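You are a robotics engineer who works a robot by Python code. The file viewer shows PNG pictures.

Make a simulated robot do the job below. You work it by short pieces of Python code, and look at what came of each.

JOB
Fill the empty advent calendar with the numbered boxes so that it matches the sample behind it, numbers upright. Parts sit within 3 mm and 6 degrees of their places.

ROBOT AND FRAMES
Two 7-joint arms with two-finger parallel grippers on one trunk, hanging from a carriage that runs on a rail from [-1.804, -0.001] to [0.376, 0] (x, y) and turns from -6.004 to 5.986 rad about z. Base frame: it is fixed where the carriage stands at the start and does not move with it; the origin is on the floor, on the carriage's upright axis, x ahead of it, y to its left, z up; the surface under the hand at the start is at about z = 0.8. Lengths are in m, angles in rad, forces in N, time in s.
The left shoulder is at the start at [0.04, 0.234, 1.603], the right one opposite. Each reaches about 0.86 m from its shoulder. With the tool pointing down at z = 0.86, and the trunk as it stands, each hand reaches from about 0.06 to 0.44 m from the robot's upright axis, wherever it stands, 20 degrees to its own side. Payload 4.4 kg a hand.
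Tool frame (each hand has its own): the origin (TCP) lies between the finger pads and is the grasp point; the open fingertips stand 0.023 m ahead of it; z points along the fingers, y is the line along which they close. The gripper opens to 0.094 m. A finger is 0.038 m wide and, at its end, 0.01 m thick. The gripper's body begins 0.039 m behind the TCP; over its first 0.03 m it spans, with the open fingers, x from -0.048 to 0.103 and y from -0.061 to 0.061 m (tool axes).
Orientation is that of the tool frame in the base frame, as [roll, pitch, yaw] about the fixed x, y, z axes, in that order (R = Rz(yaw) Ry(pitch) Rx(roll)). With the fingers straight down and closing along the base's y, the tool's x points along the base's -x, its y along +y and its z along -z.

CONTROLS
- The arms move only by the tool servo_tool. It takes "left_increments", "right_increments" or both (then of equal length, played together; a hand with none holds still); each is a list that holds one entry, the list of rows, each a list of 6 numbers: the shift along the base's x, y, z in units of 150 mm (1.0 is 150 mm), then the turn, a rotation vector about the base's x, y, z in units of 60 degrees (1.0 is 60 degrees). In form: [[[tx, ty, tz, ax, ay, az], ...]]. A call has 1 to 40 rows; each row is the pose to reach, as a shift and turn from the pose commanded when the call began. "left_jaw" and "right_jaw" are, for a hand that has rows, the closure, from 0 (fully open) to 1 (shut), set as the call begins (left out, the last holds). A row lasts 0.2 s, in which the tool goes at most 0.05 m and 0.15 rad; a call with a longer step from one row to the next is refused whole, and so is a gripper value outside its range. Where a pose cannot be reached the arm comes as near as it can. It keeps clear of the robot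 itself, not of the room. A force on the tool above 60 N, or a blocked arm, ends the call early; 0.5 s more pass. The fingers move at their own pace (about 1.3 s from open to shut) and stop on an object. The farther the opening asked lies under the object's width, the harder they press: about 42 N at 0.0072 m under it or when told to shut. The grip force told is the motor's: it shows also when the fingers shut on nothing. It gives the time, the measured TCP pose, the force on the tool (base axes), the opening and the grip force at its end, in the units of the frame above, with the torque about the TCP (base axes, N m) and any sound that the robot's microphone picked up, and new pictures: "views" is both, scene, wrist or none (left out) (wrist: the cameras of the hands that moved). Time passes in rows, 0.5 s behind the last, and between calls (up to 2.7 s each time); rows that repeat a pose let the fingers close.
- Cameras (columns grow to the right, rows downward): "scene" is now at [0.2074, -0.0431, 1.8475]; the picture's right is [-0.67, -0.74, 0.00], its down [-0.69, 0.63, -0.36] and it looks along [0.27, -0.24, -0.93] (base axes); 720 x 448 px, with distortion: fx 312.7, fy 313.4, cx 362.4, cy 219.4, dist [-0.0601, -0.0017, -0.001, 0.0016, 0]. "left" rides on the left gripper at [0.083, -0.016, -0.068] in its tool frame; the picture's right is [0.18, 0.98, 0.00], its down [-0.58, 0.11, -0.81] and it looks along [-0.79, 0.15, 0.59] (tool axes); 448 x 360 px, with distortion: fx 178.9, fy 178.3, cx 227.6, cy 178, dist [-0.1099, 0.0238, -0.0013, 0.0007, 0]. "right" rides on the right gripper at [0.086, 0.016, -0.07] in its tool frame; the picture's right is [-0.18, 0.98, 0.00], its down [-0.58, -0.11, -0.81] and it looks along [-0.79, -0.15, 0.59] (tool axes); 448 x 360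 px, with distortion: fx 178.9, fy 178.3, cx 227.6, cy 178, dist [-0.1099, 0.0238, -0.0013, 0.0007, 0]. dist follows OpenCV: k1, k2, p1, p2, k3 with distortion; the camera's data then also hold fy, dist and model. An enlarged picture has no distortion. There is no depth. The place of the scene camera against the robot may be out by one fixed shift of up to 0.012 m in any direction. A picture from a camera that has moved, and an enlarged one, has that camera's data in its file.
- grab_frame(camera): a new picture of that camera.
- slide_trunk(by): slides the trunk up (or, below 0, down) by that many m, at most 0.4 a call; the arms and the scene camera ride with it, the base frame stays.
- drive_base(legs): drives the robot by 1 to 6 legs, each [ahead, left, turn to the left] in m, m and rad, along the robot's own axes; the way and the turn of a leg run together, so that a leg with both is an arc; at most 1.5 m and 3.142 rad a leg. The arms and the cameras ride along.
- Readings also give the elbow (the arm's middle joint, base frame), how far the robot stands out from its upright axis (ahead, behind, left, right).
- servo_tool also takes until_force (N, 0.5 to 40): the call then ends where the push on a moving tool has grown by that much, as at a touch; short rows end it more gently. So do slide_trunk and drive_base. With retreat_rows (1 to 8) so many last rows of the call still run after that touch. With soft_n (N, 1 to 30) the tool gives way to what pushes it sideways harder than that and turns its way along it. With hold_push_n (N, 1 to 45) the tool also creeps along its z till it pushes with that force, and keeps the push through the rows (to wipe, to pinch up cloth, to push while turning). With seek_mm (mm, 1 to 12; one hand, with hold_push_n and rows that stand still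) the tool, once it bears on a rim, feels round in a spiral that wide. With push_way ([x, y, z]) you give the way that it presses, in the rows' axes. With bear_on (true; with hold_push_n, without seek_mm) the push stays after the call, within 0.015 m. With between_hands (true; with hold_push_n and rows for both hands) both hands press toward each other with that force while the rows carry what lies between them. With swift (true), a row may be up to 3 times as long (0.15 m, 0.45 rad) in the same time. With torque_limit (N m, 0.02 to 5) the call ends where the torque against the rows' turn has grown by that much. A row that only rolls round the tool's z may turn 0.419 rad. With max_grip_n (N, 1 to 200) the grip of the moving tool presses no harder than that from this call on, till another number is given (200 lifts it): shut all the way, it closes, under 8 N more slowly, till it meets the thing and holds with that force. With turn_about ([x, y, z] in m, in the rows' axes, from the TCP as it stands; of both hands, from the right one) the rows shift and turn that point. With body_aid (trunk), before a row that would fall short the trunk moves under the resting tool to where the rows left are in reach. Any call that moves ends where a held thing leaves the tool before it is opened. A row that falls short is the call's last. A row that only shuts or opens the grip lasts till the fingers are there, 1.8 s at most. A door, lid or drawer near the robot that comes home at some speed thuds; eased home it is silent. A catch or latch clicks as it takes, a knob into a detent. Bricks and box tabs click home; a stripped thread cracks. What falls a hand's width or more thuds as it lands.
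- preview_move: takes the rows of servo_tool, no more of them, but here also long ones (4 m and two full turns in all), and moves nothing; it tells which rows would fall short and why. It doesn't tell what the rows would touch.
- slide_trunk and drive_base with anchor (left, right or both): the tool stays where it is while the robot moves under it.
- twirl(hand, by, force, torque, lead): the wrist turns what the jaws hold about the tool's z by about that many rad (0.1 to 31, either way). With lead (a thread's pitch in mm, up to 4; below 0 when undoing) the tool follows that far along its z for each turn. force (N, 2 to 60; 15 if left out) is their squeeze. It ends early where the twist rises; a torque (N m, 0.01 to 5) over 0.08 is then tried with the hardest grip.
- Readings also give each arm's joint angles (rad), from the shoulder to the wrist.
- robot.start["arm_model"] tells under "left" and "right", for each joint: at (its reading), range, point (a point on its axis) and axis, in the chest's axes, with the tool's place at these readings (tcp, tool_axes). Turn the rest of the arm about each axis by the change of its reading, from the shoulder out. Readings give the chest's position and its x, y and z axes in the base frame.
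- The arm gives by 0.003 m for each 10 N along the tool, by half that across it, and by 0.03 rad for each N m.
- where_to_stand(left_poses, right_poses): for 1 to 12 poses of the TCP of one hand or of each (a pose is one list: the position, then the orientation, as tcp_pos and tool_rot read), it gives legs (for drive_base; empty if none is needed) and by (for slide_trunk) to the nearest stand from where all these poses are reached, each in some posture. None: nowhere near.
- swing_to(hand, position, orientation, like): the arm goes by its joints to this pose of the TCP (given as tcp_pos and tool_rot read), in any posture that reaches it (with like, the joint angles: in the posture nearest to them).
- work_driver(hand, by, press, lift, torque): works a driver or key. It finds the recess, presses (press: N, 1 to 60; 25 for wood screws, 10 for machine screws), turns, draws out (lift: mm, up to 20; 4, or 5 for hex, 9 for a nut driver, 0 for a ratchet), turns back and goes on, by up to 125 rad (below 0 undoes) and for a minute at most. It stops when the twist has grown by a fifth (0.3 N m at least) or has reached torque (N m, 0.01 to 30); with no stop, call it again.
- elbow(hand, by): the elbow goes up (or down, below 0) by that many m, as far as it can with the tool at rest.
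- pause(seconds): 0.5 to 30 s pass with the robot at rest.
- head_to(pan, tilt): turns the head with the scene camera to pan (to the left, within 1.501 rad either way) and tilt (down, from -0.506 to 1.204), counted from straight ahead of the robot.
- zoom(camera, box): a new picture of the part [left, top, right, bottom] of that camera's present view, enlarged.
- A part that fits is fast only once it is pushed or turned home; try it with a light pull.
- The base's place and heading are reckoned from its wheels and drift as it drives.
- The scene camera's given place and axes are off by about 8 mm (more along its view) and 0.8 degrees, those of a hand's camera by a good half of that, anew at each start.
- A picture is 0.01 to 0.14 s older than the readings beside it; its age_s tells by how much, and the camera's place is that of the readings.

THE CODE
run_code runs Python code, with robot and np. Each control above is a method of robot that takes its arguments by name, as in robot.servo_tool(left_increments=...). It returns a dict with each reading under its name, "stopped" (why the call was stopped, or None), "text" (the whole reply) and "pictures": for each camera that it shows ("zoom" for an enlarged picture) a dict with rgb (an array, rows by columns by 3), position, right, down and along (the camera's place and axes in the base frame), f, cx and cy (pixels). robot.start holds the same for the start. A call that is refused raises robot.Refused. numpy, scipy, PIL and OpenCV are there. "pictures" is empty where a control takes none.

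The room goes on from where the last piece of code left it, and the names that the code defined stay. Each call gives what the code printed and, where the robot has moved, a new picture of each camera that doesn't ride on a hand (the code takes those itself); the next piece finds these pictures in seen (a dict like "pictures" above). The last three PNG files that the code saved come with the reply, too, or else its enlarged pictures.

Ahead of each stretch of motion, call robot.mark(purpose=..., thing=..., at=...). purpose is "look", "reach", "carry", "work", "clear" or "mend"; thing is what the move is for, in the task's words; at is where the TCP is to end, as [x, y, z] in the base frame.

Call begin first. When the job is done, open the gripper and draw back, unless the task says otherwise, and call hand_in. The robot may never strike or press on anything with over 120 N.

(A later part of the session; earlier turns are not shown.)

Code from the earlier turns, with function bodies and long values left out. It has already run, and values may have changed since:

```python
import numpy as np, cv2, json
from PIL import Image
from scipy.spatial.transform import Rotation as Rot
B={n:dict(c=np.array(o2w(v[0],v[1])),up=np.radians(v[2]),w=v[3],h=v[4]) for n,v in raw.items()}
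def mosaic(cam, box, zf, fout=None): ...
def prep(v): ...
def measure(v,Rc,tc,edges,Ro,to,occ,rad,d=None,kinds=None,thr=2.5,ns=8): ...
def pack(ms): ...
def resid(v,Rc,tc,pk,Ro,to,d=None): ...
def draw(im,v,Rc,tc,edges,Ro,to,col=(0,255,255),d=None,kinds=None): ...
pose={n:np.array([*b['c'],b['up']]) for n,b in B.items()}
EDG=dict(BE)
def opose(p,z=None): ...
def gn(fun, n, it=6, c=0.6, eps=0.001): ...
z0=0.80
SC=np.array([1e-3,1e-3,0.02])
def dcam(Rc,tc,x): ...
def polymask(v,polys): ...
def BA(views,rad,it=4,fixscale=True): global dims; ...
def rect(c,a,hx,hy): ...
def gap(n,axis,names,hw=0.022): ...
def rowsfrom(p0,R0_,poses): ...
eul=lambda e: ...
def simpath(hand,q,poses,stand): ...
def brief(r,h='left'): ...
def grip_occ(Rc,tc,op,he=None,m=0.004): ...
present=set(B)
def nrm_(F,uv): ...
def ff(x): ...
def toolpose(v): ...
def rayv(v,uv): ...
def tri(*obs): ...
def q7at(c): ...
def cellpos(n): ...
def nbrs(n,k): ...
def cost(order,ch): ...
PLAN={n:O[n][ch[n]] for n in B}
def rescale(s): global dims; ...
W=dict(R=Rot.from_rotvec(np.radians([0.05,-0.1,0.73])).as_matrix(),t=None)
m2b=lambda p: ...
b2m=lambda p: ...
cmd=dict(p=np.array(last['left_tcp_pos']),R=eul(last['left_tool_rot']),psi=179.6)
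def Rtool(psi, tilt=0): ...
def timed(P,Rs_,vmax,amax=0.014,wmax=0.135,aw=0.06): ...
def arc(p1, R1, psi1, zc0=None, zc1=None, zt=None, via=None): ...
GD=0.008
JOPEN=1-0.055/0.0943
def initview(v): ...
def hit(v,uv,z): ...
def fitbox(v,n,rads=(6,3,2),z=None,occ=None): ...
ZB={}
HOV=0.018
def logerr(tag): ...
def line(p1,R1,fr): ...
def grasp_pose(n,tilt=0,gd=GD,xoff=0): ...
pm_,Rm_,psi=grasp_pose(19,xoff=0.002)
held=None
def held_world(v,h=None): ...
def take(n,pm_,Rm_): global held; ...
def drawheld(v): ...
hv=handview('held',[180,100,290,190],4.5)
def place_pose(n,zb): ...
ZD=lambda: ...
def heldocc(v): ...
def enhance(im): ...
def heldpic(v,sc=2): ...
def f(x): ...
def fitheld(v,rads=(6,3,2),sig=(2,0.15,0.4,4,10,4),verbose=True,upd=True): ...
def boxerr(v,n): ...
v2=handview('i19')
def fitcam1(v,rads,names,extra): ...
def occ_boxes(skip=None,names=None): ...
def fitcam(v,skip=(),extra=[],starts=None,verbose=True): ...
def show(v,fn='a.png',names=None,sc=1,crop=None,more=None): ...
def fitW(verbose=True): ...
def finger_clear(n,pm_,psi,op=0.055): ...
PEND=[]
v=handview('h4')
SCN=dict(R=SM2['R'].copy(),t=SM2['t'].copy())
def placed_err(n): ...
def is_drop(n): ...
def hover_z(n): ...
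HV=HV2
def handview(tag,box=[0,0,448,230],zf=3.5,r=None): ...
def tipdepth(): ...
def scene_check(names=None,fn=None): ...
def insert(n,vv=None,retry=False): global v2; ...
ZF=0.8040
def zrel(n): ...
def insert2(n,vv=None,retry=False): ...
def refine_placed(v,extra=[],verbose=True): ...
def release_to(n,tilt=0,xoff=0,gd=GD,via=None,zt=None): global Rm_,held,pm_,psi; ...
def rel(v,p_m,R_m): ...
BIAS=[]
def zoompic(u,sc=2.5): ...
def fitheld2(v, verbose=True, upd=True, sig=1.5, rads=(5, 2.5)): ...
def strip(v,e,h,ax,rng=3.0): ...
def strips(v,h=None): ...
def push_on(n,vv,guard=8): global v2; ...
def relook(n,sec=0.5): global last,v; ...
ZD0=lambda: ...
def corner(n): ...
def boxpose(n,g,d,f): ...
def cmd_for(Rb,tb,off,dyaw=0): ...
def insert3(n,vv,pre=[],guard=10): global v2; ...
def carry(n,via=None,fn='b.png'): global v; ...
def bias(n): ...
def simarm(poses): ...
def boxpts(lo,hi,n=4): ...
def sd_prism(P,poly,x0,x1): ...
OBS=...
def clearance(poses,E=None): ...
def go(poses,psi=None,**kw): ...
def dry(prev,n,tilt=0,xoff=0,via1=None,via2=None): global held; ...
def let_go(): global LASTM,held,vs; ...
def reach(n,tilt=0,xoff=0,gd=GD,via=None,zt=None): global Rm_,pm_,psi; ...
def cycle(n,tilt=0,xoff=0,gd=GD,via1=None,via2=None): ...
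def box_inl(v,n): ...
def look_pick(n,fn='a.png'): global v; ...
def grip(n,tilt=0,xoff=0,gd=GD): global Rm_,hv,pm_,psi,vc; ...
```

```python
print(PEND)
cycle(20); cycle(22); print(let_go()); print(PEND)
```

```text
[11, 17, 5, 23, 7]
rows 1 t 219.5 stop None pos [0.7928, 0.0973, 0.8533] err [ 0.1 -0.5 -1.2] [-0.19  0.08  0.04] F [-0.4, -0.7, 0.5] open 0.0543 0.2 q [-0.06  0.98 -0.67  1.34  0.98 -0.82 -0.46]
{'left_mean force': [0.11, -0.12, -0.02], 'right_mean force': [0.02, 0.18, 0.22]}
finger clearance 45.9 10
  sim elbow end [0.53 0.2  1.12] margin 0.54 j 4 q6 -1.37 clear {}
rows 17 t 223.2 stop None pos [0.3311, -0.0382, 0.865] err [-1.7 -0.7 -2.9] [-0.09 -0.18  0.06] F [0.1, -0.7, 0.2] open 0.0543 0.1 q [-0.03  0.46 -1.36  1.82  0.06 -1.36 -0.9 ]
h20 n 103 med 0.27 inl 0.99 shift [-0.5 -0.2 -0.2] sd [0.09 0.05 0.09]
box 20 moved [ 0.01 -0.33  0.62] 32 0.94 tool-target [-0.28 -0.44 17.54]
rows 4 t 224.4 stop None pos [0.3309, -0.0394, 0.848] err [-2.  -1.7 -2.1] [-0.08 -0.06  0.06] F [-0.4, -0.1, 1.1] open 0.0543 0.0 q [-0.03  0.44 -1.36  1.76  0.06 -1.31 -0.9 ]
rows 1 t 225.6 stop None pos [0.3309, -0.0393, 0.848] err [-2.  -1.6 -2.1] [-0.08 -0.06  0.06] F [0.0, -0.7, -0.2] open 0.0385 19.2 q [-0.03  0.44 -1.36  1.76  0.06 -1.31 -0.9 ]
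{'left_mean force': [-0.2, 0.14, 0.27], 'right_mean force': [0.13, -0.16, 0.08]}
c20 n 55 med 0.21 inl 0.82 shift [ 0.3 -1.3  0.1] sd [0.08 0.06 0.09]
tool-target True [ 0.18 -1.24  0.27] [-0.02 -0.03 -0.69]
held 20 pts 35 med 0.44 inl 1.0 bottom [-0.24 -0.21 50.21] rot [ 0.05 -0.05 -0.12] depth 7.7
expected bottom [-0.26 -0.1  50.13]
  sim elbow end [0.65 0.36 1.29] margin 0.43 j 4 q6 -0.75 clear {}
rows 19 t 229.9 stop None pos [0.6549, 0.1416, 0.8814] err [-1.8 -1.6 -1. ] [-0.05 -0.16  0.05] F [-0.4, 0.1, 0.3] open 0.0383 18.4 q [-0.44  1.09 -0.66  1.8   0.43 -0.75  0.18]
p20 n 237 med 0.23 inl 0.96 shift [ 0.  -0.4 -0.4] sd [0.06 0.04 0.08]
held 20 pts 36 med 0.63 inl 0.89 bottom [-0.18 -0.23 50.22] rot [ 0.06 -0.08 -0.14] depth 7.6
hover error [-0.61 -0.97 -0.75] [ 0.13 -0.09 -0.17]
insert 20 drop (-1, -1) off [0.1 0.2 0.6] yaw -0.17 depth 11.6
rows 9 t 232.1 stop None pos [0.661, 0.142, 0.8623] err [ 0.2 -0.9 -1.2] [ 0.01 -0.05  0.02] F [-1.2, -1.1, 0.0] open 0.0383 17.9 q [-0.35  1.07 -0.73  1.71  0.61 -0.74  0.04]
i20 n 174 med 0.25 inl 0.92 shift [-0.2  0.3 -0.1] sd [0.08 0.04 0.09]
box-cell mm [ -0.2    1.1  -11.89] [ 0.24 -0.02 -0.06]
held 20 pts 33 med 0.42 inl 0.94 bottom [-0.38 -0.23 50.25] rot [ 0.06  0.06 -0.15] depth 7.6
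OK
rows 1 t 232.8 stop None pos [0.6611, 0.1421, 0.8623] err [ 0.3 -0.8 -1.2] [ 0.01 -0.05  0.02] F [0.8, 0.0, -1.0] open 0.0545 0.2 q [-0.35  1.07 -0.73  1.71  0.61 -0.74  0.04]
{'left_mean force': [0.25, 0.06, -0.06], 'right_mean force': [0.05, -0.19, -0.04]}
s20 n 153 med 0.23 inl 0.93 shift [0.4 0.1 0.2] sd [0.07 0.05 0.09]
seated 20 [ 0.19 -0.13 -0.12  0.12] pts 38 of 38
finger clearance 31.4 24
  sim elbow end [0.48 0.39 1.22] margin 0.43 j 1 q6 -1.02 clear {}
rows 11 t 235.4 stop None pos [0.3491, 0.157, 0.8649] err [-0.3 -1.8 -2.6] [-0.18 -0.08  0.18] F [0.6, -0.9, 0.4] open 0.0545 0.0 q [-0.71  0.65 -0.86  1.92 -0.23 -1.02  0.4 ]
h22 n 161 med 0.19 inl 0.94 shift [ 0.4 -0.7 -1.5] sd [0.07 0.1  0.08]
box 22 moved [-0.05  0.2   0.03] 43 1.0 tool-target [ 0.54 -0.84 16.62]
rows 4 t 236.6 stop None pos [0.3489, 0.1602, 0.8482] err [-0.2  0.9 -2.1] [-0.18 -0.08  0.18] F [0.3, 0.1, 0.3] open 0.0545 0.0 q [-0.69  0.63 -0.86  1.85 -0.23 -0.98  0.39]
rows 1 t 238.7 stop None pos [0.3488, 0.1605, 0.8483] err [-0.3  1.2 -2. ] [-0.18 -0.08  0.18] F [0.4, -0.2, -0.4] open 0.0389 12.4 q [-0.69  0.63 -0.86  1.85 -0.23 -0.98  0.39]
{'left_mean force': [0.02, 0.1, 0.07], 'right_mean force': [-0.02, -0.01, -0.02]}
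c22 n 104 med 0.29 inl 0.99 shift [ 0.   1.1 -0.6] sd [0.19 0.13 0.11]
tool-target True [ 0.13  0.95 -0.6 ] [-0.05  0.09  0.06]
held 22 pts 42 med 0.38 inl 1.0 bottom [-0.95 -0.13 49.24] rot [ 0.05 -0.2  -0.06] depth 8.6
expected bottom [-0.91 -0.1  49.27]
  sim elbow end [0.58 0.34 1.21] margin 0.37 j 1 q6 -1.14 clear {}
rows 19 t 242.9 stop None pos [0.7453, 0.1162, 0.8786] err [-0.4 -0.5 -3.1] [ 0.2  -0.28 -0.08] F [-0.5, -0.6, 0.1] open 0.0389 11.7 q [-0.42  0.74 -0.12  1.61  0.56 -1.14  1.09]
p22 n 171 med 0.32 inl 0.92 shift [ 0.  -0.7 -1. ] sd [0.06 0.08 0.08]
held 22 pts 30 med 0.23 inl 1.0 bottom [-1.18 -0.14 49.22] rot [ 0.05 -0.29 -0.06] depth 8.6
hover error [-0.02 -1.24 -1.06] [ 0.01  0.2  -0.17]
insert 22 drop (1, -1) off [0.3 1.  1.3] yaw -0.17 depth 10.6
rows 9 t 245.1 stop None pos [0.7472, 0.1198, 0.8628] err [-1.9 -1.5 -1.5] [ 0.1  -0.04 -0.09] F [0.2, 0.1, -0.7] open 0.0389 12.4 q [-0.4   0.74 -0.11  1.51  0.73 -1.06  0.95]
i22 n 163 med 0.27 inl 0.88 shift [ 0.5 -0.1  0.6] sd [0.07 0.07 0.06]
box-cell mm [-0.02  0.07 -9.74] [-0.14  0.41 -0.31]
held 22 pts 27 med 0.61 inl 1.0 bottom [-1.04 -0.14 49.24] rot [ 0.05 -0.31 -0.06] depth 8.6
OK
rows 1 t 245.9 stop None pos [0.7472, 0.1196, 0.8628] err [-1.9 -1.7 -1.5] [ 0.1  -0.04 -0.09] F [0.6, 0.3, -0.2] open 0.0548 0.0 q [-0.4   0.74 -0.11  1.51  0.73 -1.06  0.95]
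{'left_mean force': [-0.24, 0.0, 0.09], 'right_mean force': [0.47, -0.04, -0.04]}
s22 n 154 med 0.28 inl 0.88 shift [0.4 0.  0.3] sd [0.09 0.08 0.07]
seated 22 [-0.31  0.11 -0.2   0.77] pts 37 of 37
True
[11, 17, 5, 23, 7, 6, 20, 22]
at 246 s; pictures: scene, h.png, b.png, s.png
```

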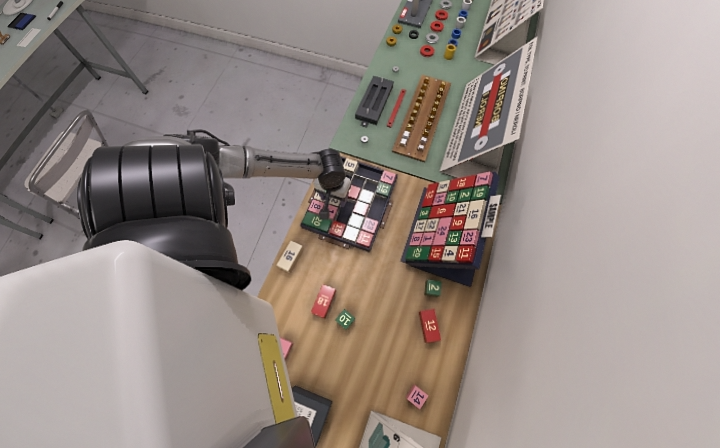

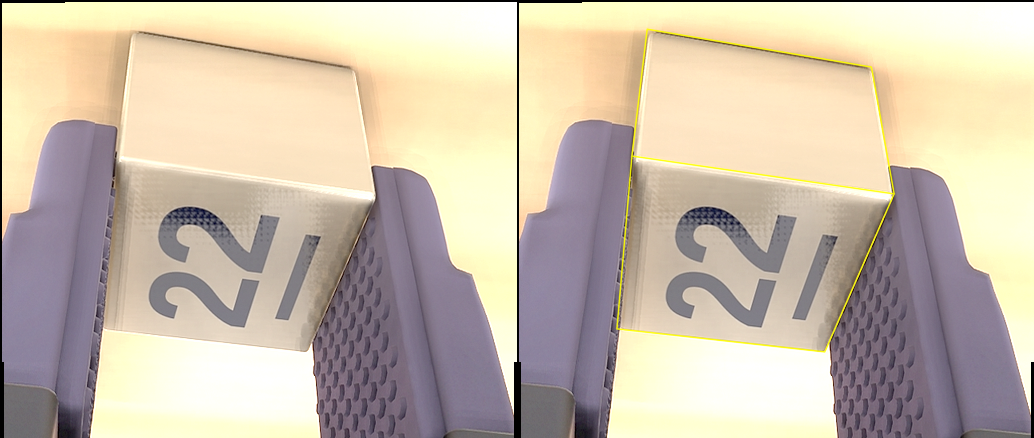

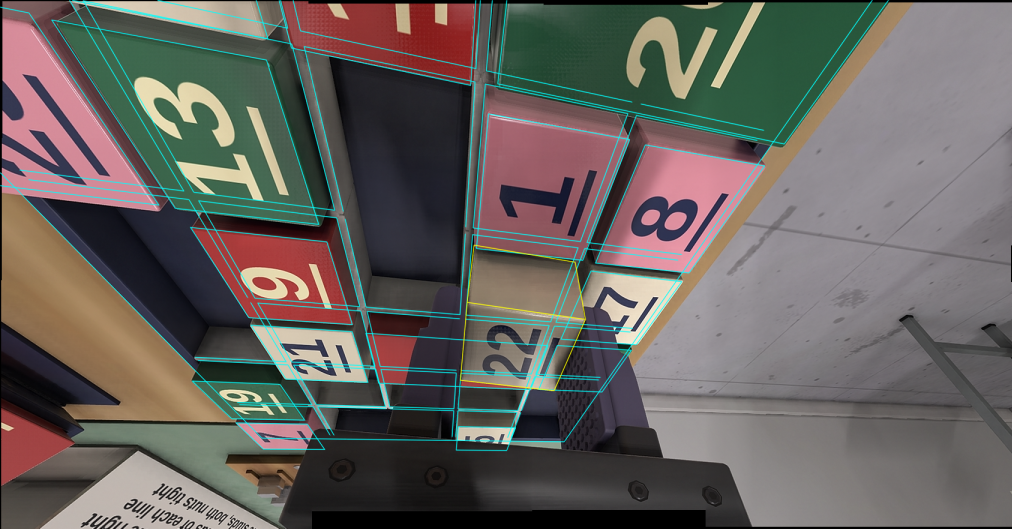

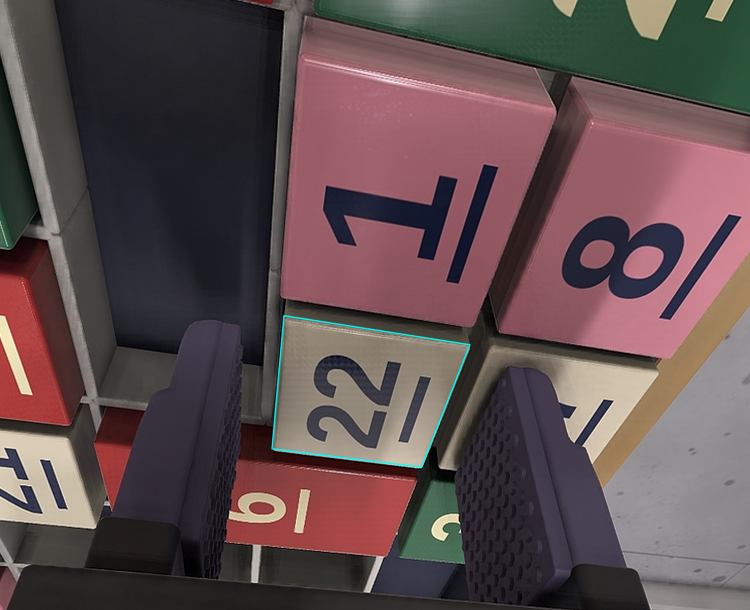

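```python
cycle(24,via1=(0,0.01)); assert let_go(); cycle(16); print(let_go()); print(PEND)
```

```text
finger clearance 116.2 18
  sim elbow end [0.27 0.35 1.23] margin 0.2 j 1 q6 -1.0 clear {'dispenser': 30}
rows 15 t 249.3 stop None pos [0.2726, 0.0911, 0.864] err [ 0.2 -1.7 -3.7] [0.15 0.04 0.2 ] F [0.3, 1.0, -0.2] open 0.0548 0.1 q [-0.92  0.11 -0.5   1.85 -0.39 -1.    1.47]
h24 n 77 med 0.19 inl 0.99 shift [ 1.1 -1.3 -0.9] sd [0.13 0.1  0.18]
box 24 moved [ 0.01 -0.02 -0.05] 46 0.93 tool-target [ 0.69 -1.27 16.66]
rows 4 t 250.5 stop None pos [0.272, 0.0929, 0.8497] err [-0.1 -0.4 -0.8] [0.15 0.04 0.2 ] F [0.4, 0.5, -0.6] open 0.0548 0.1 q [-0.9   0.1  -0.49  1.79 -0.39 -0.97  1.48]
rows 1 t 252.2 stop None pos [0.272, 0.0928, 0.8497] err [-0.1 -0.5 -0.8] [0.15 0.04 0.2 ] F [-0.1, -0.6, 0.2] open 0.0384 19.2 q [-0.9   0.1  -0.49  1.79 -0.39 -0.97  1.48]
{'left_mean force': [0.05, -0.01, 0.25], 'right_mean force': [-0.02, -0.08, 0.08]}
c24 n 34 med 0.14 inl 1.0 shift [ 1.9 -0.4 -0.1] sd [1.03 1.04 0.87]
tool-target False [ 0.33 -0.22  0.27] [0.   0.   0.06]
held 24 pts 46 med 0.33 inl 1.0 bottom [-0.07 -0.2  50.36] rot [ 0.07 -0.31 -0.12] depth 7.5
expected bottom [ 0.34 -0.1  50.14]
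  sim elbow end [0.71 0.29 1.3 ] margin 0.17 j 1 q6 -0.65 clear {'dispenser': 20}
rows 29 t 258.4 stop None pos [0.7236, 0.0794, 0.8808] err [-0.5 -0.6 -1. ] [-0.15  0.1   0.1 ] F [0.2, 0.7, -0.2] open 0.0384 19.5 q [ 0.1   1.16 -1.13  1.65  0.73 -0.64 -1.46]
p24 n 132 med 0.45 inl 0.87 shift [ 1.9 -1.2  0.3] sd [0.08 0.07 0.05]
held 24 pts 41 med 0.34 inl 1.0 bottom [-1.000e-02 -2.400e-01  5.041e+01] rot [ 0.08 -0.34 -0.15] depth 7.5
hover error [ 0.46 -0.58 -0.83] [-0.21 -0.14 -0.16]
insert 24 drop (-1, -1) off [-2.2  1.4 -0.2] yaw -0.16 depth 11.7
rows 9 t 260.6 stop None pos [0.7242, 0.0762, 0.8612] err [-0.7 -0.8 -1.7] [0.03 0.08 0.06] F [0.1, -0.3, -0.3] open 0.0384 19.4 q [ 0.15  1.09 -1.16  1.57  0.82 -0.72 -1.55]
i24 n 62 med 0.15 inl 0.98 shift [-0.8 -2.1 -0.5] sd [0.09 0.06 0.06]
box-cell mm [ -2.95  -0.37 -12.89] [0.27 0.01 0.19]
held 24 pts 32 med 0.28 inl 0.97 bottom [-4.000e-02 -2.300e-01  5.039e+01] rot [ 0.07 -0.37 -0.14] depth 7.5
NOT OK
Traceback (most recent call last):
  File "code58", line 2, in <module>
    cycle(24,via1=(0,0.01)); assert let_go(); cycle(16); print(let_go()); print(PEND)
    ~~~~~^^^^^^^^^^^^^^^^^^
  File "code55", line 26, in cycle
    reach(n,tilt,xoff,gd,via=via1); assert look_pick(n); grip(n,tilt,xoff,gd); assert carry(n,via=via2); ok=insert3(n,v); print('OK' if ok else 'NOT OK'); assert ok
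                                                                                                                                                                  ^^
AssertionError
at 261 s; pictures: scene, h.png, b.png, a.png
```

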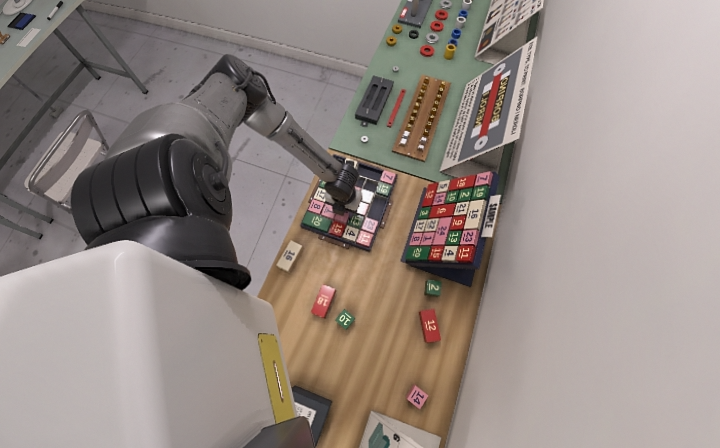

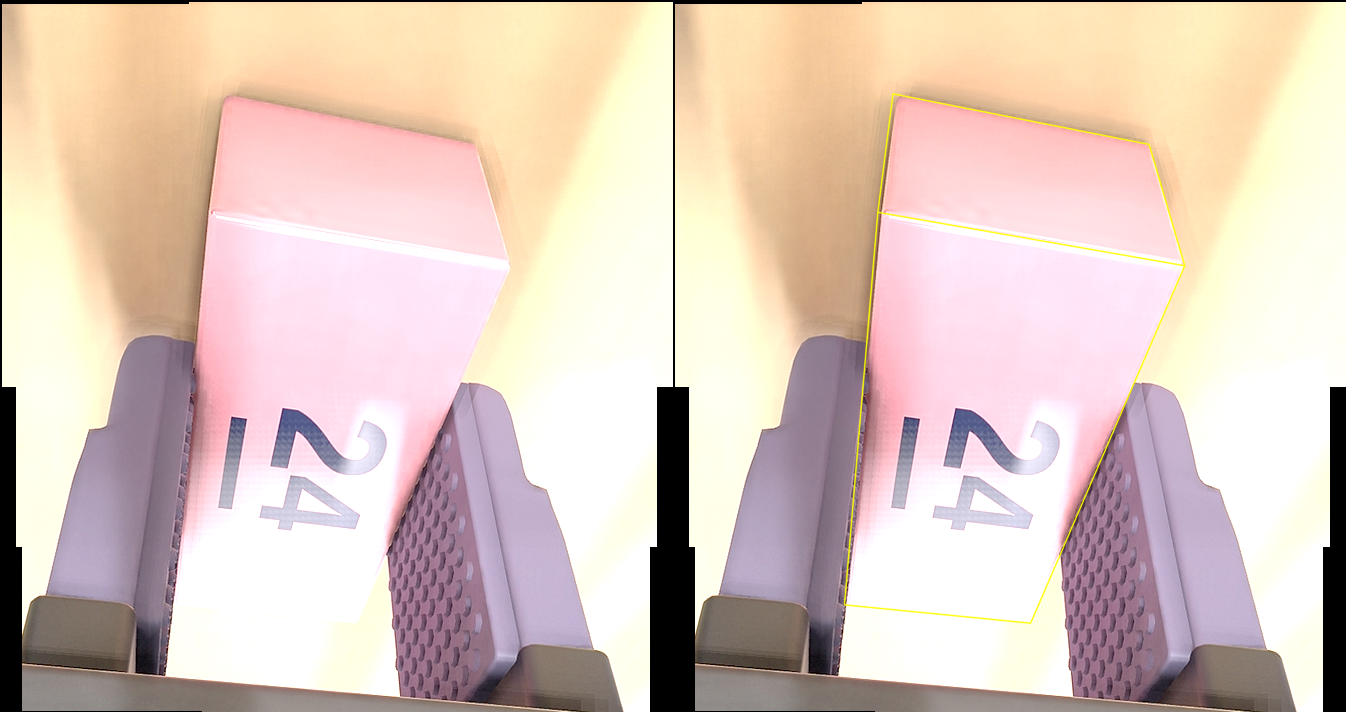

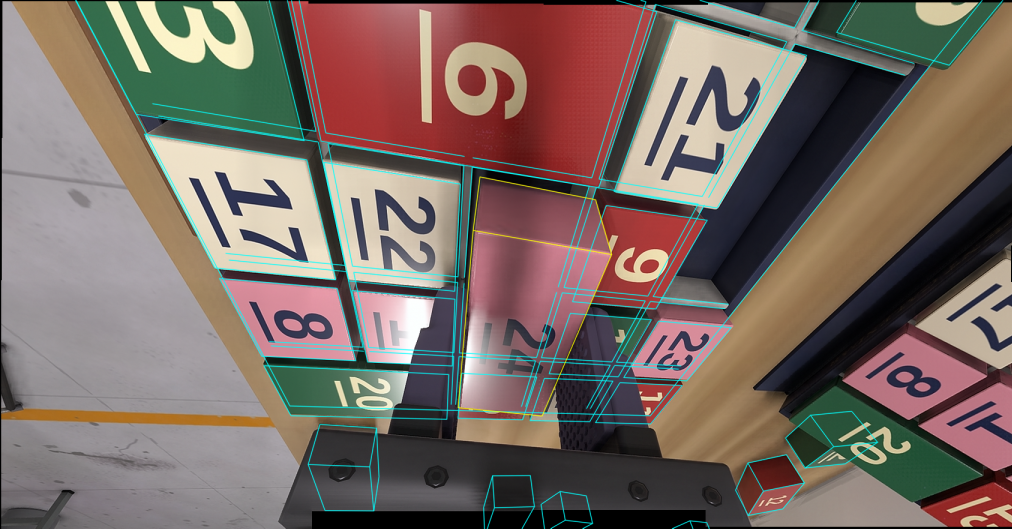

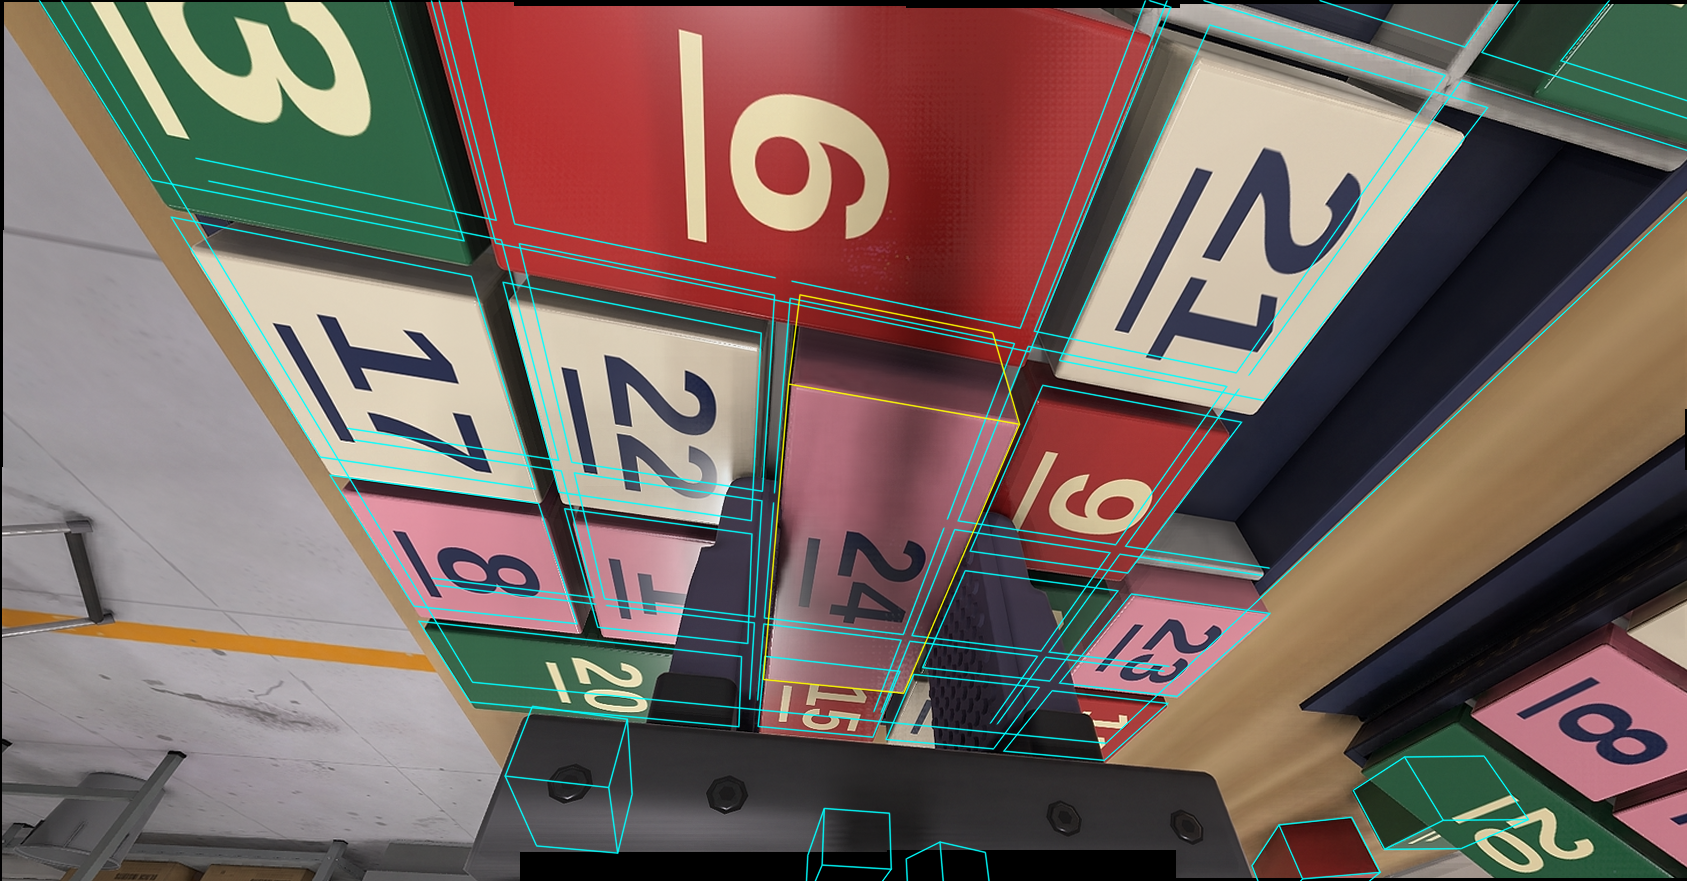

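```python
BIAS.pop(); PEND[:]=[]
_initview=initview
def initview(u):
    _initview(u); u['tp']=u['t'].copy()
    if u['tag'][0]=='i' and 'tp' in v: u['t']=u['t']+(v['t']-v['tp'])
    if u['tag'][0]=='p': u['t']=u['t']-bias(int(u['tag'][1:]))
v['tp']=v['t0'].copy()
initview(v2); fitcam(v2,extra=heldocc(v2)); e,a=boxerr(v2,24); refine_placed(v2,heldocc(v2))
show(v2,'a.png',more=drawheld(v2),sc=0.7)
assert np.abs(e[:2]).max()<1.6
BIAS.append((cellpos(24),PLAN[24][1],(cmd['p']+cmd['R']@held['t']),held_world(v2)[1]))
print(let_go()); PEND[:]=[]
```

```text
i24 n 124 med 0.29 inl 0.81 shift [-0.5 -0.5 -0.6] sd [0.06 0.05 0.04]
box-cell mm [ -0.09  -0.1  -13.08] [-0.   -0.3  -0.09]
rows 1 t 261.6 stop None pos [0.7243, 0.0765, 0.8612] err [-0.6 -0.5 -1.7] [ 0.03 -0.03  0.06] F [0.6, -0.5, -0.6] open 0.0543 0.2 q [ 0.15  1.09 -1.16  1.56  0.82 -0.72 -1.55]
{'left_mean force': [0.0, 0.27, -0.29], 'right_mean force': [-0.22, -0.08, -0.16]}
s24 n 119 med 0.25 inl 0.91 shift [ 0.   0.2 -0. ] sd [0.06 0.05 0.04]
seated 24 [0.43 0.37 0.17 0.63] pts 30 of 31
True
at 262 s; pictures: scene, a.png, s.png
```

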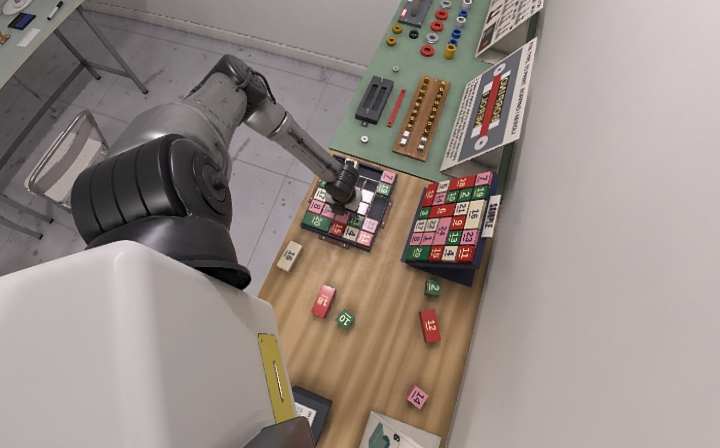

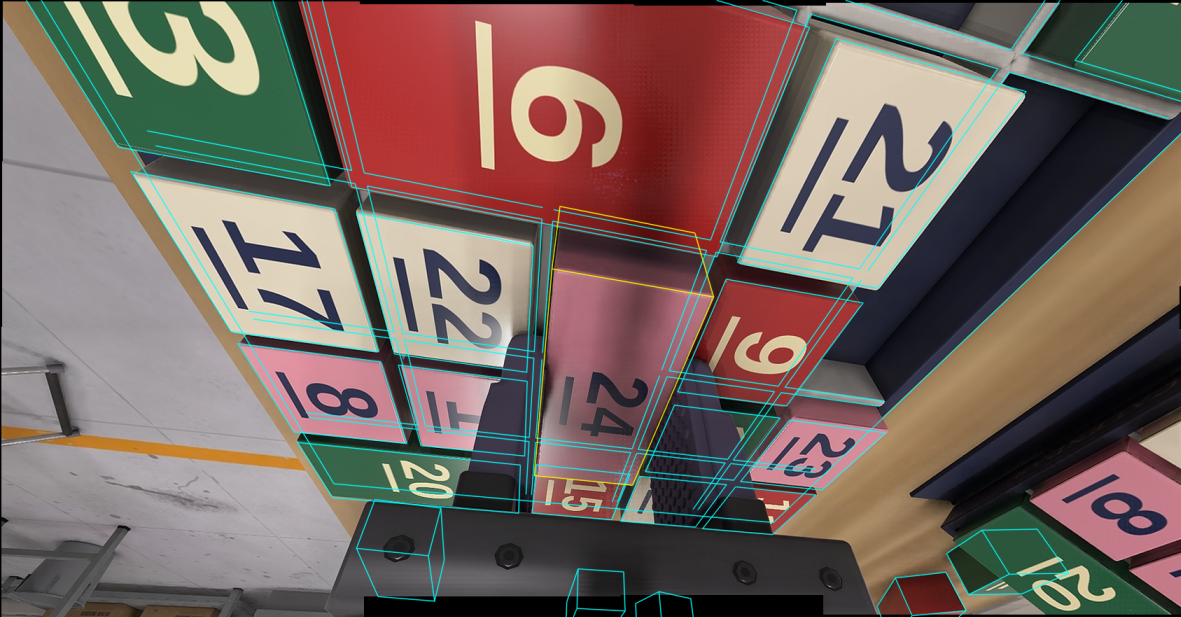

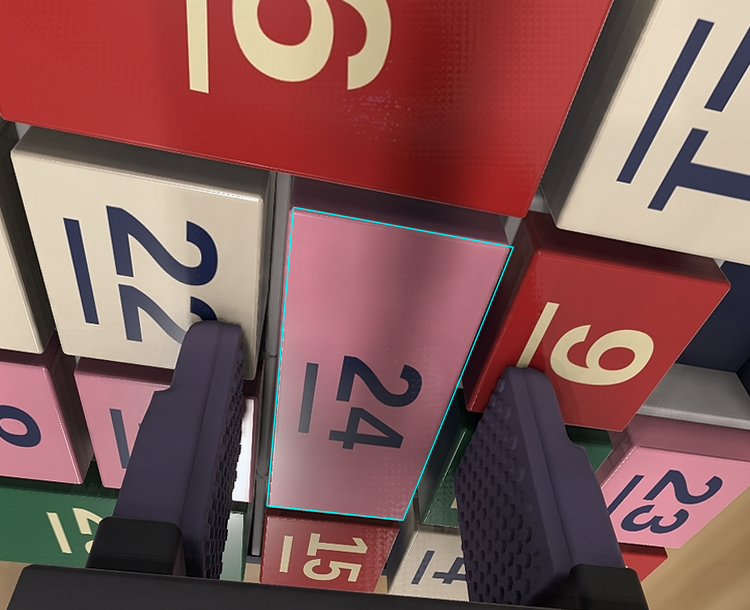

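```python
cycle(16); print(let_go()); PEND[:]=[]
for t in (8,10,12): dry(16,14,tilt=t,via1=(-0.02,0.04))
for t in (10,13,16,20):
    for xo in (0,0.005): print(t,xo,end=' '); dry(10,2,tilt=t,xoff=xo,via1=(-0.075,0.035),via2=(-0.075,0.035))
dry(2,12,via1=(-0.05,0.05),via2=(-0.03,0.03))
```

```text
finger clearance 90.5 18
  sim elbow end [0.66 0.34 1.28] margin 0.56 j 4 q6 -0.77 clear {}
rows 9 t 263.8 stop None pos [0.533, 0.1778, 0.8653] err [-0.7 -0.3 -2. ] [-0.31  0.09  0.07] F [-1.0, -0.4, -0.6] open 0.0543 0.1 q [-0.27  1.1  -1.18  1.88  0.11 -0.76 -1.  ]
h16 n 137 med 0.17 inl 0.99 shift [ 0.9  0.7 -1.5] sd [0.14 0.08 0.15]
box 16 moved [ 0.01 -0.02  0.02] 39 1.0 tool-target [ 0.8   0.28 16.58]
rows 4 t 265.0 stop None pos [0.5328, 0.1775, 0.8486] err [-0.5 -0.5 -1.5] [-0.31  0.09  0.18] F [-0.2, 0.6, -0.2] open 0.0543 0.0 q [-0.26  1.07 -1.19  1.82  0.12 -0.73 -1.02]
rows 1 t 266.4 stop None pos [0.5328, 0.1776, 0.8486] err [-0.5 -0.4 -1.5] [-0.26  0.09  0.07] F [-0.2, 0.1, -0.7] open 0.0386 18.5 q [-0.26  1.07 -1.19  1.82  0.12 -0.73 -1.02]
{'left_mean force': [-0.03, 0.06, 0.17], 'right_mean force': [0.05, 0.13, 0.12]}
c16 n 70 med 0.18 inl 1.0 shift [ 0.7 -1.2 -1.2] sd [0.44 0.4  0.35]
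tool-target False [ 0.16  0.29 -0.08] [-0.   -0.   -0.03]
held 16 pts 48 med 0.32 inl 0.98 bottom [-1.37 -0.18 49.8 ] rot [ 0.06 -0.52 -0.12] depth 8.1
expected bottom [-0.13 -0.1  49.79]
  sim elbow end [0.71 0.22 1.25] margin 0.49 j 4 q6 -1.01 clear {}
rows 13 t 269.5 stop None pos [0.7688, -0.0174, 0.879] err [-1.  -1.8 -2.6] [-0.38 -0.06 -0.07] F [0.1, -0.3, -0.2] open 0.0386 18.5 q [ 0.33  0.95 -1.1   1.45  0.86 -1.   -1.65]
p16 n 161 med 0.21 inl 0.93 shift [-1.2 -0.1 -1.9] sd [0.1  0.09 0.11]
held 16 pts 46 med 0.33 inl 1.0 bottom [-1.3  -0.21 49.81] rot [ 0.08 -0.69 -0.16] depth 8.0
hover error [-0.68  0.03 -2.27] [-0.23 -0.23 -0.43]
insert 16 drop (1, -1) off [-1.1  1.   1.5] yaw -0.43 depth 11.1
rows 9 t 271.7 stop None pos [0.7709, -0.0146, 0.8629] err [-0.8 -2.4 -1.9] [ 0.13 -0.06 -0.1 ] F [-0.7, 0.0, 0.6] open 0.0386 18.1 q [ 0.3   0.94 -1.08  1.39  0.93 -0.88 -1.73]
i16 n 144 med 0.37 inl 0.92 shift [-0.2  0.2 -1.1] sd [0.11 0.09 0.11]
box-cell mm [ -0.72   1.24 -12.45] [ 0.32 -0.04  0.14]
held 16 pts 36 med 0.37 inl 1.0 bottom [-1.35 -0.21 49.81] rot [ 0.07 -0.72 -0.15] depth 8.0
OK
rows 1 t 272.4 stop None pos [0.7709, -0.0146, 0.8628] err [-0.8 -2.4 -2. ] [ 0.13 -0.06 -0.1 ] F [-0.4, -1.2, 0.6] open 0.0545 0.0 q [ 0.3   0.94 -1.08  1.39  0.93 -0.88 -1.73]
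{'left_mean force': [-0.1, 0.08, -0.15], 'right_mean force': [-0.2, -0.2, 0.31]}
s16 n 129 med 0.26 inl 0.84 shift [0.5 0.2 1.7] sd [0.11 0.1  0.06]
seated 16 [1.07 0.33 0.01 0.9 ] pts 32 of 33
True
14 reach {'sample': 52, 'mailer': 19, 'wall': 31} grasp {'mailer': 19, 'wall': 31} carry {'sample': 57, 'mailer': 19, 'wall': 31}
14 reach {'sample': 52, 'mailer': 22, 'wall': 30} grasp {'mailer': 22, 'wall': 30} carry {'sample': 54, 'mailer': 22, 'wall': 29}
14 reach {'sample': 52, 'mailer': 25, 'wall': 28} grasp {'mailer': 25, 'wall': 28} carry {'sample': 50, 'mailer': 25, 'wall': 28}
10 0 2 reach {'sample': -6} grasp {'sample': -5} carry {'sample': -5}
10 0.005 2 reach {'sample': -1} grasp {'sample': 0} carry {'sample': 0}
13 0 2 reach {'sample': -1} grasp {'sample': 0} carry {'sample': 0}
13 0.005 2 reach {'sample': 4} grasp {'sample': 5} carry {'sample': 5}
16 0 2 reach {'sample': 3} grasp {'sample': 5} carry {'sample': 5}
16 0.005 2 reach {'sample': 8} grasp {'sample': 9} carry {'sample': 9}
20 0 2 reach {'sample': 10} grasp {'sample': 11} carry {'sample': 10}
20 0.005 2 reach {'sample': 14} grasp {'sample': 16} carry {'sample': 11}
12 reach {'sample': 39, 'wall': 38} grasp {'wall': 38} carry {'sample': 32, 'wall': 38}
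at 272 s; pictures: scene, h.png, b.png, s.png
```

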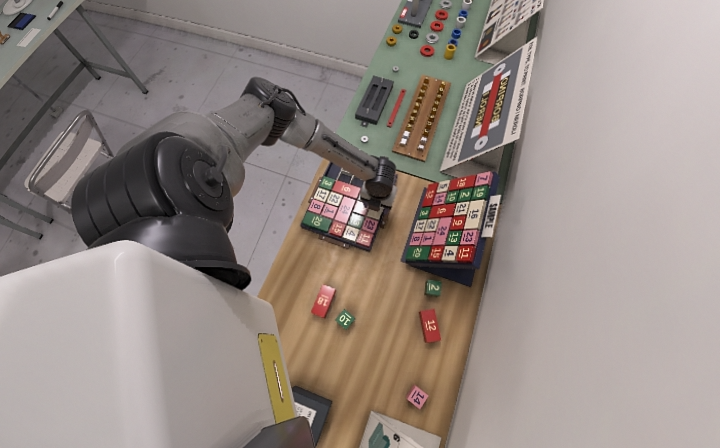

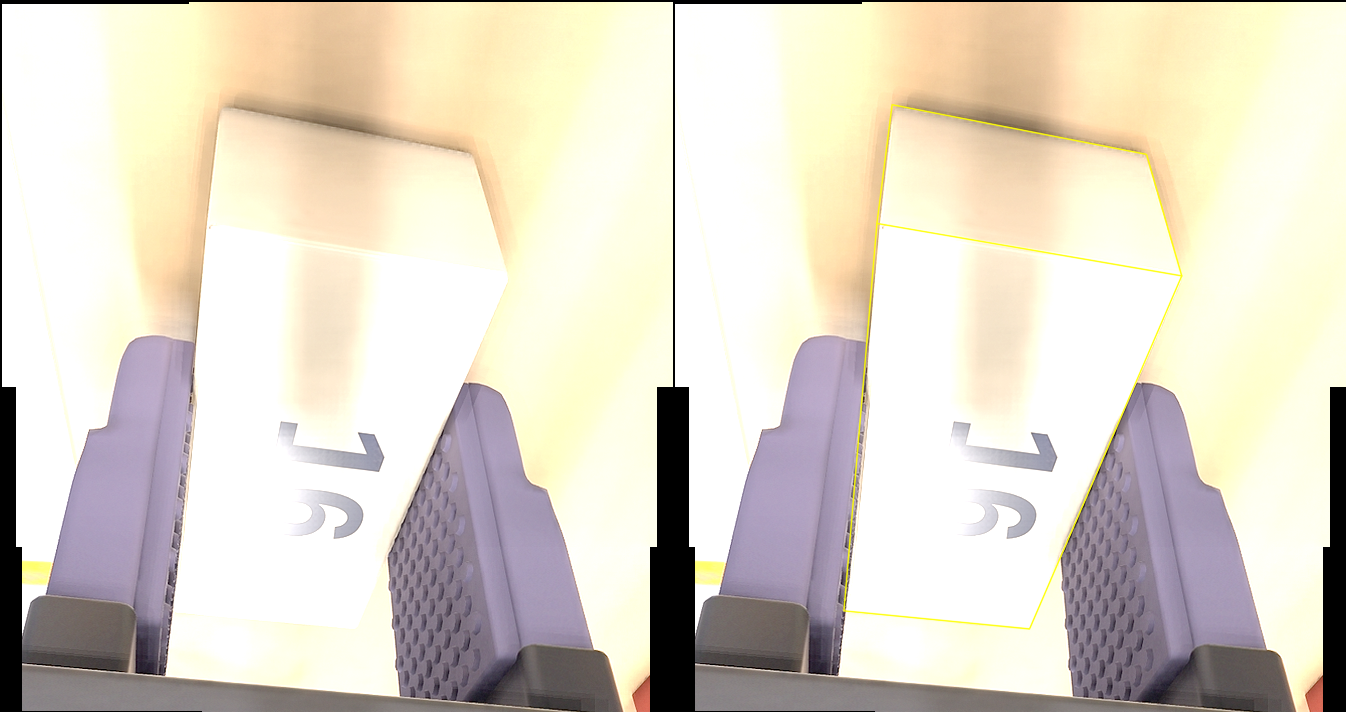

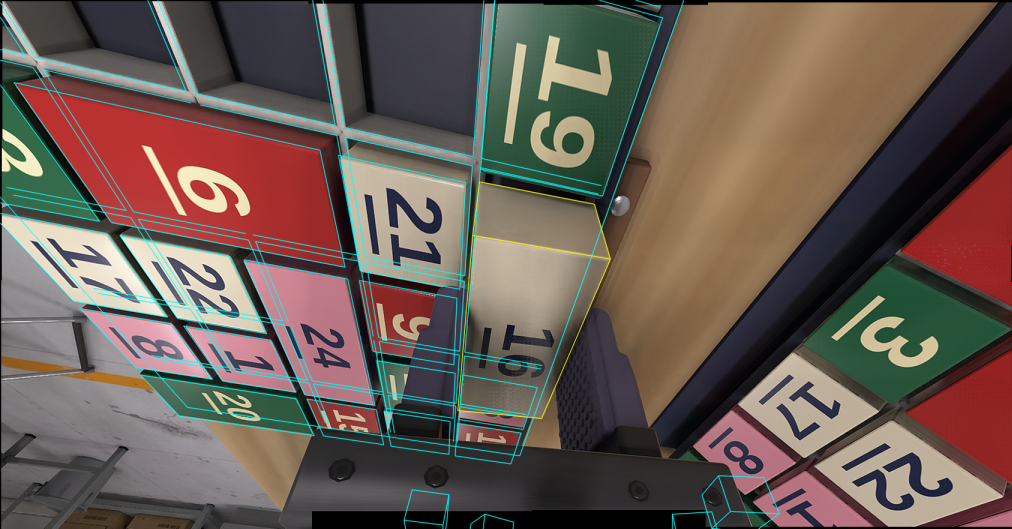

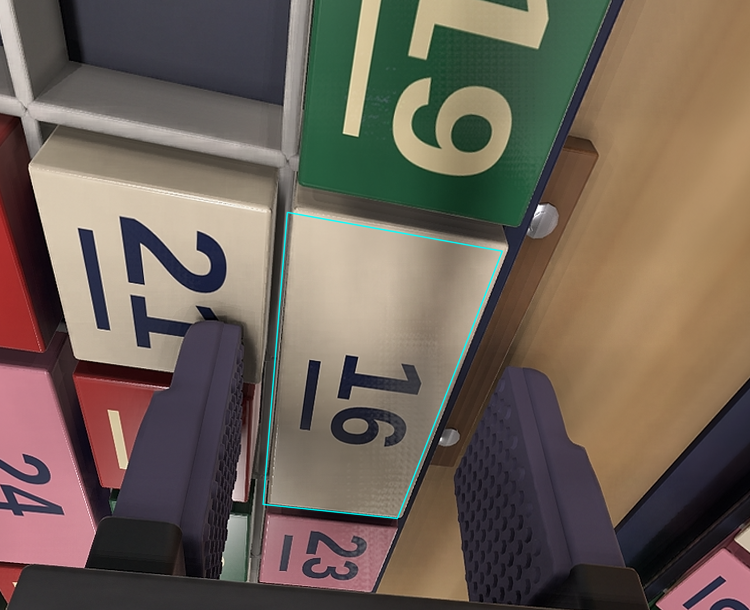

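```python
reach(14,tilt=8,gd=0.007,via=(-0.02,0.04)); print(look_pick(14))
SM5=mosaic('scene',[355,335,475,440],5); Image.fromarray(np.clip(SM5['rgb']*1.3,0,255).astype(np.uint8)).save('b.png')
```

```text
finger clearance 104.9 12
  sim elbow end [ 0.49 -0.02  1.13] margin 0.38 j 2 q6 -1.33 clear {'sample': 51, 'mailer': 19, 'wall': 31}
rows 17 t 276.3 stop None pos [0.3086, -0.2877, 0.8703] err [ 0.2  0.4 -1.6] [-0.07 -0.11  0.17] F [0.1, 0.2, 0.6] open 0.0545 0.0 q [ 0.37 -0.02 -1.32  1.23  0.5  -1.32 -1.34]
h14 n 42 med 0.14 inl 1.0 shift [2.8 0.3 2. ] sd [0.25 0.33 0.27]
box 14 moved [-0.07  0.01 -0.07] 39 0.97 tool-target [ 2.93  0.21 22.46]
True
at 276 s; pictures: scene, a.png, b.png
```

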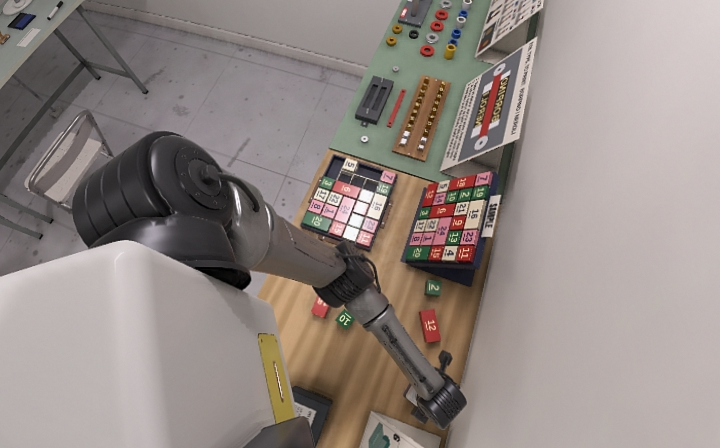

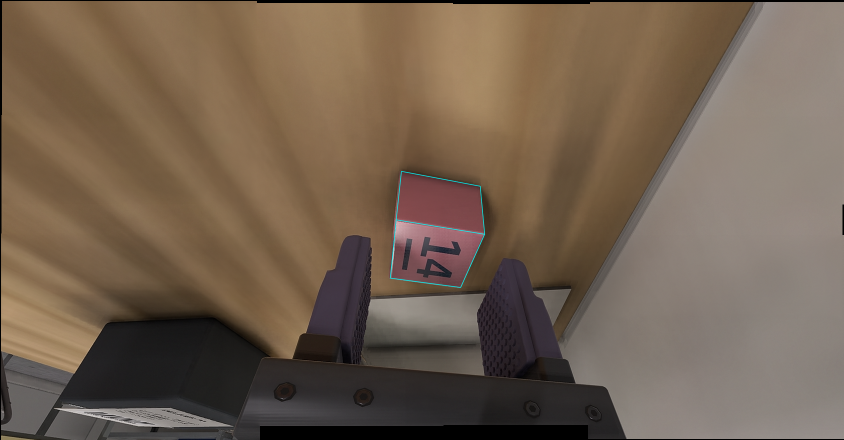

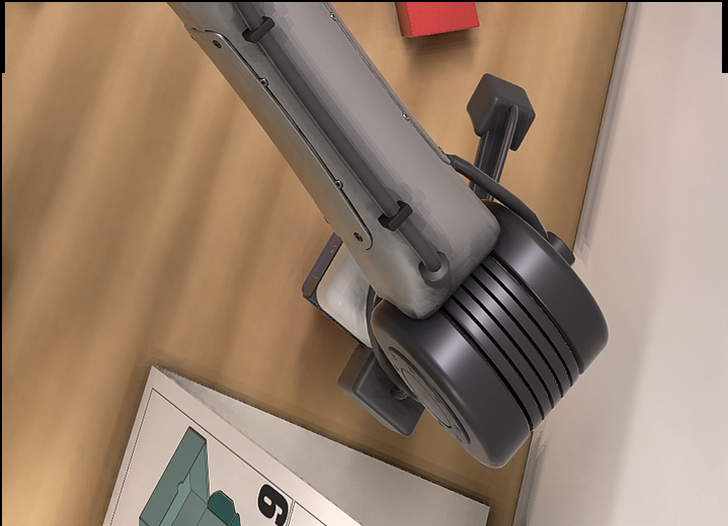

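```python
SM5['R'],SM5['t']=SCN['R'],SCN['t']; tool14=toolpose(v)
s=mosaic('scene',[292,146,412,260],6); s['R'],s['t']=SCN['R'].copy(),SCN['t'].copy(); s['tag']='scene'; s['pw']=2
fitcam(s,starts=[(0,0,0),(1,1,0),(-1,-1,0),(1,-1,0),(-1,1,0)]); show(s,'c.png',names=list(ZB),sc=1.4); SM5['R'],SM5['t']=s['R'],s['t']
grip(14,tilt=8,gd=0.007); assert carry(14); ok=insert3(14,v); print(ok); assert ok
print(let_go()); PEND[:]=[]
```

```text
scene n 585 med 0.22 inl 0.9 shift [-0.2  0.3  1.1] sd [0.46 0.54 0.4 ]
rows 5 t 277.6 stop None pos [0.3069, -0.29, 0.8486] err [-0.1 -1.7 -1.5] [-0.07 -0.11  0.17] F [1.0, -0.1, -0.3] open 0.0545 0.2 q [ 0.37 -0.05 -1.32  1.12  0.5  -1.25 -1.37]
rows 1 t 279.5 stop None pos [0.3066, -0.29, 0.8486] err [-0.4 -1.7 -1.5] [-0.17 -0.08  0.19] F [-0.3, 0.1, -0.6] open 0.0388 11.9 q [ 0.37 -0.05 -1.32  1.12  0.5  -1.25 -1.37]
{'left_mean force': [-0.12, -0.17, 0.0], 'right_mean force': [-0.1, -0.09, -0.15]}
no landmarks
tool-target False [0.34 0.1  0.18] [-0.    0.    0.08]
held 14 pts 45 med 0.37 inl 0.91 bottom [ 3.49 -0.1  50.51] rot [ 0.02 -0.24 -0.04] depth 7.1
expected bottom [ 3.4  -0.1  50.83]
  sim elbow end [0.72 0.28 1.31] margin 0.36 j 2 q6 -0.63 clear {'sample': 59, 'mailer': 18, 'wall': 31}
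rows 21 t 284.2 stop None pos [0.8373, 0.1222, 0.8826] err [ 0.9 -2.3 -0.2] [-0.02  0.05 -0.05] F [0.4, 0.0, 0.4] open 0.0388 12.1 q [ 0.17  1.16 -1.06  1.26  1.46 -0.63 -2.28]
p14 n 139 med 0.18 inl 0.93 shift [ 0.4 -1.2  1.1] sd [0.09 0.12 0.11]
held 14 pts 35 med 0.16 inl 0.94 bottom [ 3.09 -0.08 50.46] rot [ 0.01 -0.26 -0.03] depth 7.1
hover error [ 0.92 -0.98  0.68] [-0.03 -0.27 -0.14]
insert 14 seat (-1, -1) off [-2.8  1.4 -0.9] yaw -0.14 depth 20.4
rows 10 t 286.6 stop None pos [0.839, 0.1211, 0.8517] err [ 0.  -0.8 -1.8] [-0.13 -0.09  0.17] F [-1.7, 0.9, 4.0] open 0.0388 12.7 q [ 0.23  1.04 -1.06  1.07  1.51 -0.77 -2.39]
i14 n 126 med 0.27 inl 1.0 shift [ 0.2  0.4 -0.5] sd [0.06 0.06 0.08]
box-cell mm [  0.11   0.54 -21.26] [-0.03 -0.23 -0.18]
held 14 pts 18 med 0.26 inl 0.83 bottom [ 3.54 -0.08 50.5 ] rot [ 0.01 -0.24 -0.04] depth 7.1
True
rows 1 t 287.8 stop None pos [0.8391, 0.1212, 0.8517] err [ 0.1 -0.7 -1.8] [-0.13 -0.09  0.17] F [0.4, 0.4, 0.1] open 0.0548 0.1 q [ 0.23  1.04 -1.06  1.07  1.51 -0.77 -2.39]
{'left_mean force': [-0.12, 0.39, 0.41], 'right_mean force': [-0.12, -0.06, -0.06]}
True
at 288 s; pictures: scene, c.png, h.png, b.png
```

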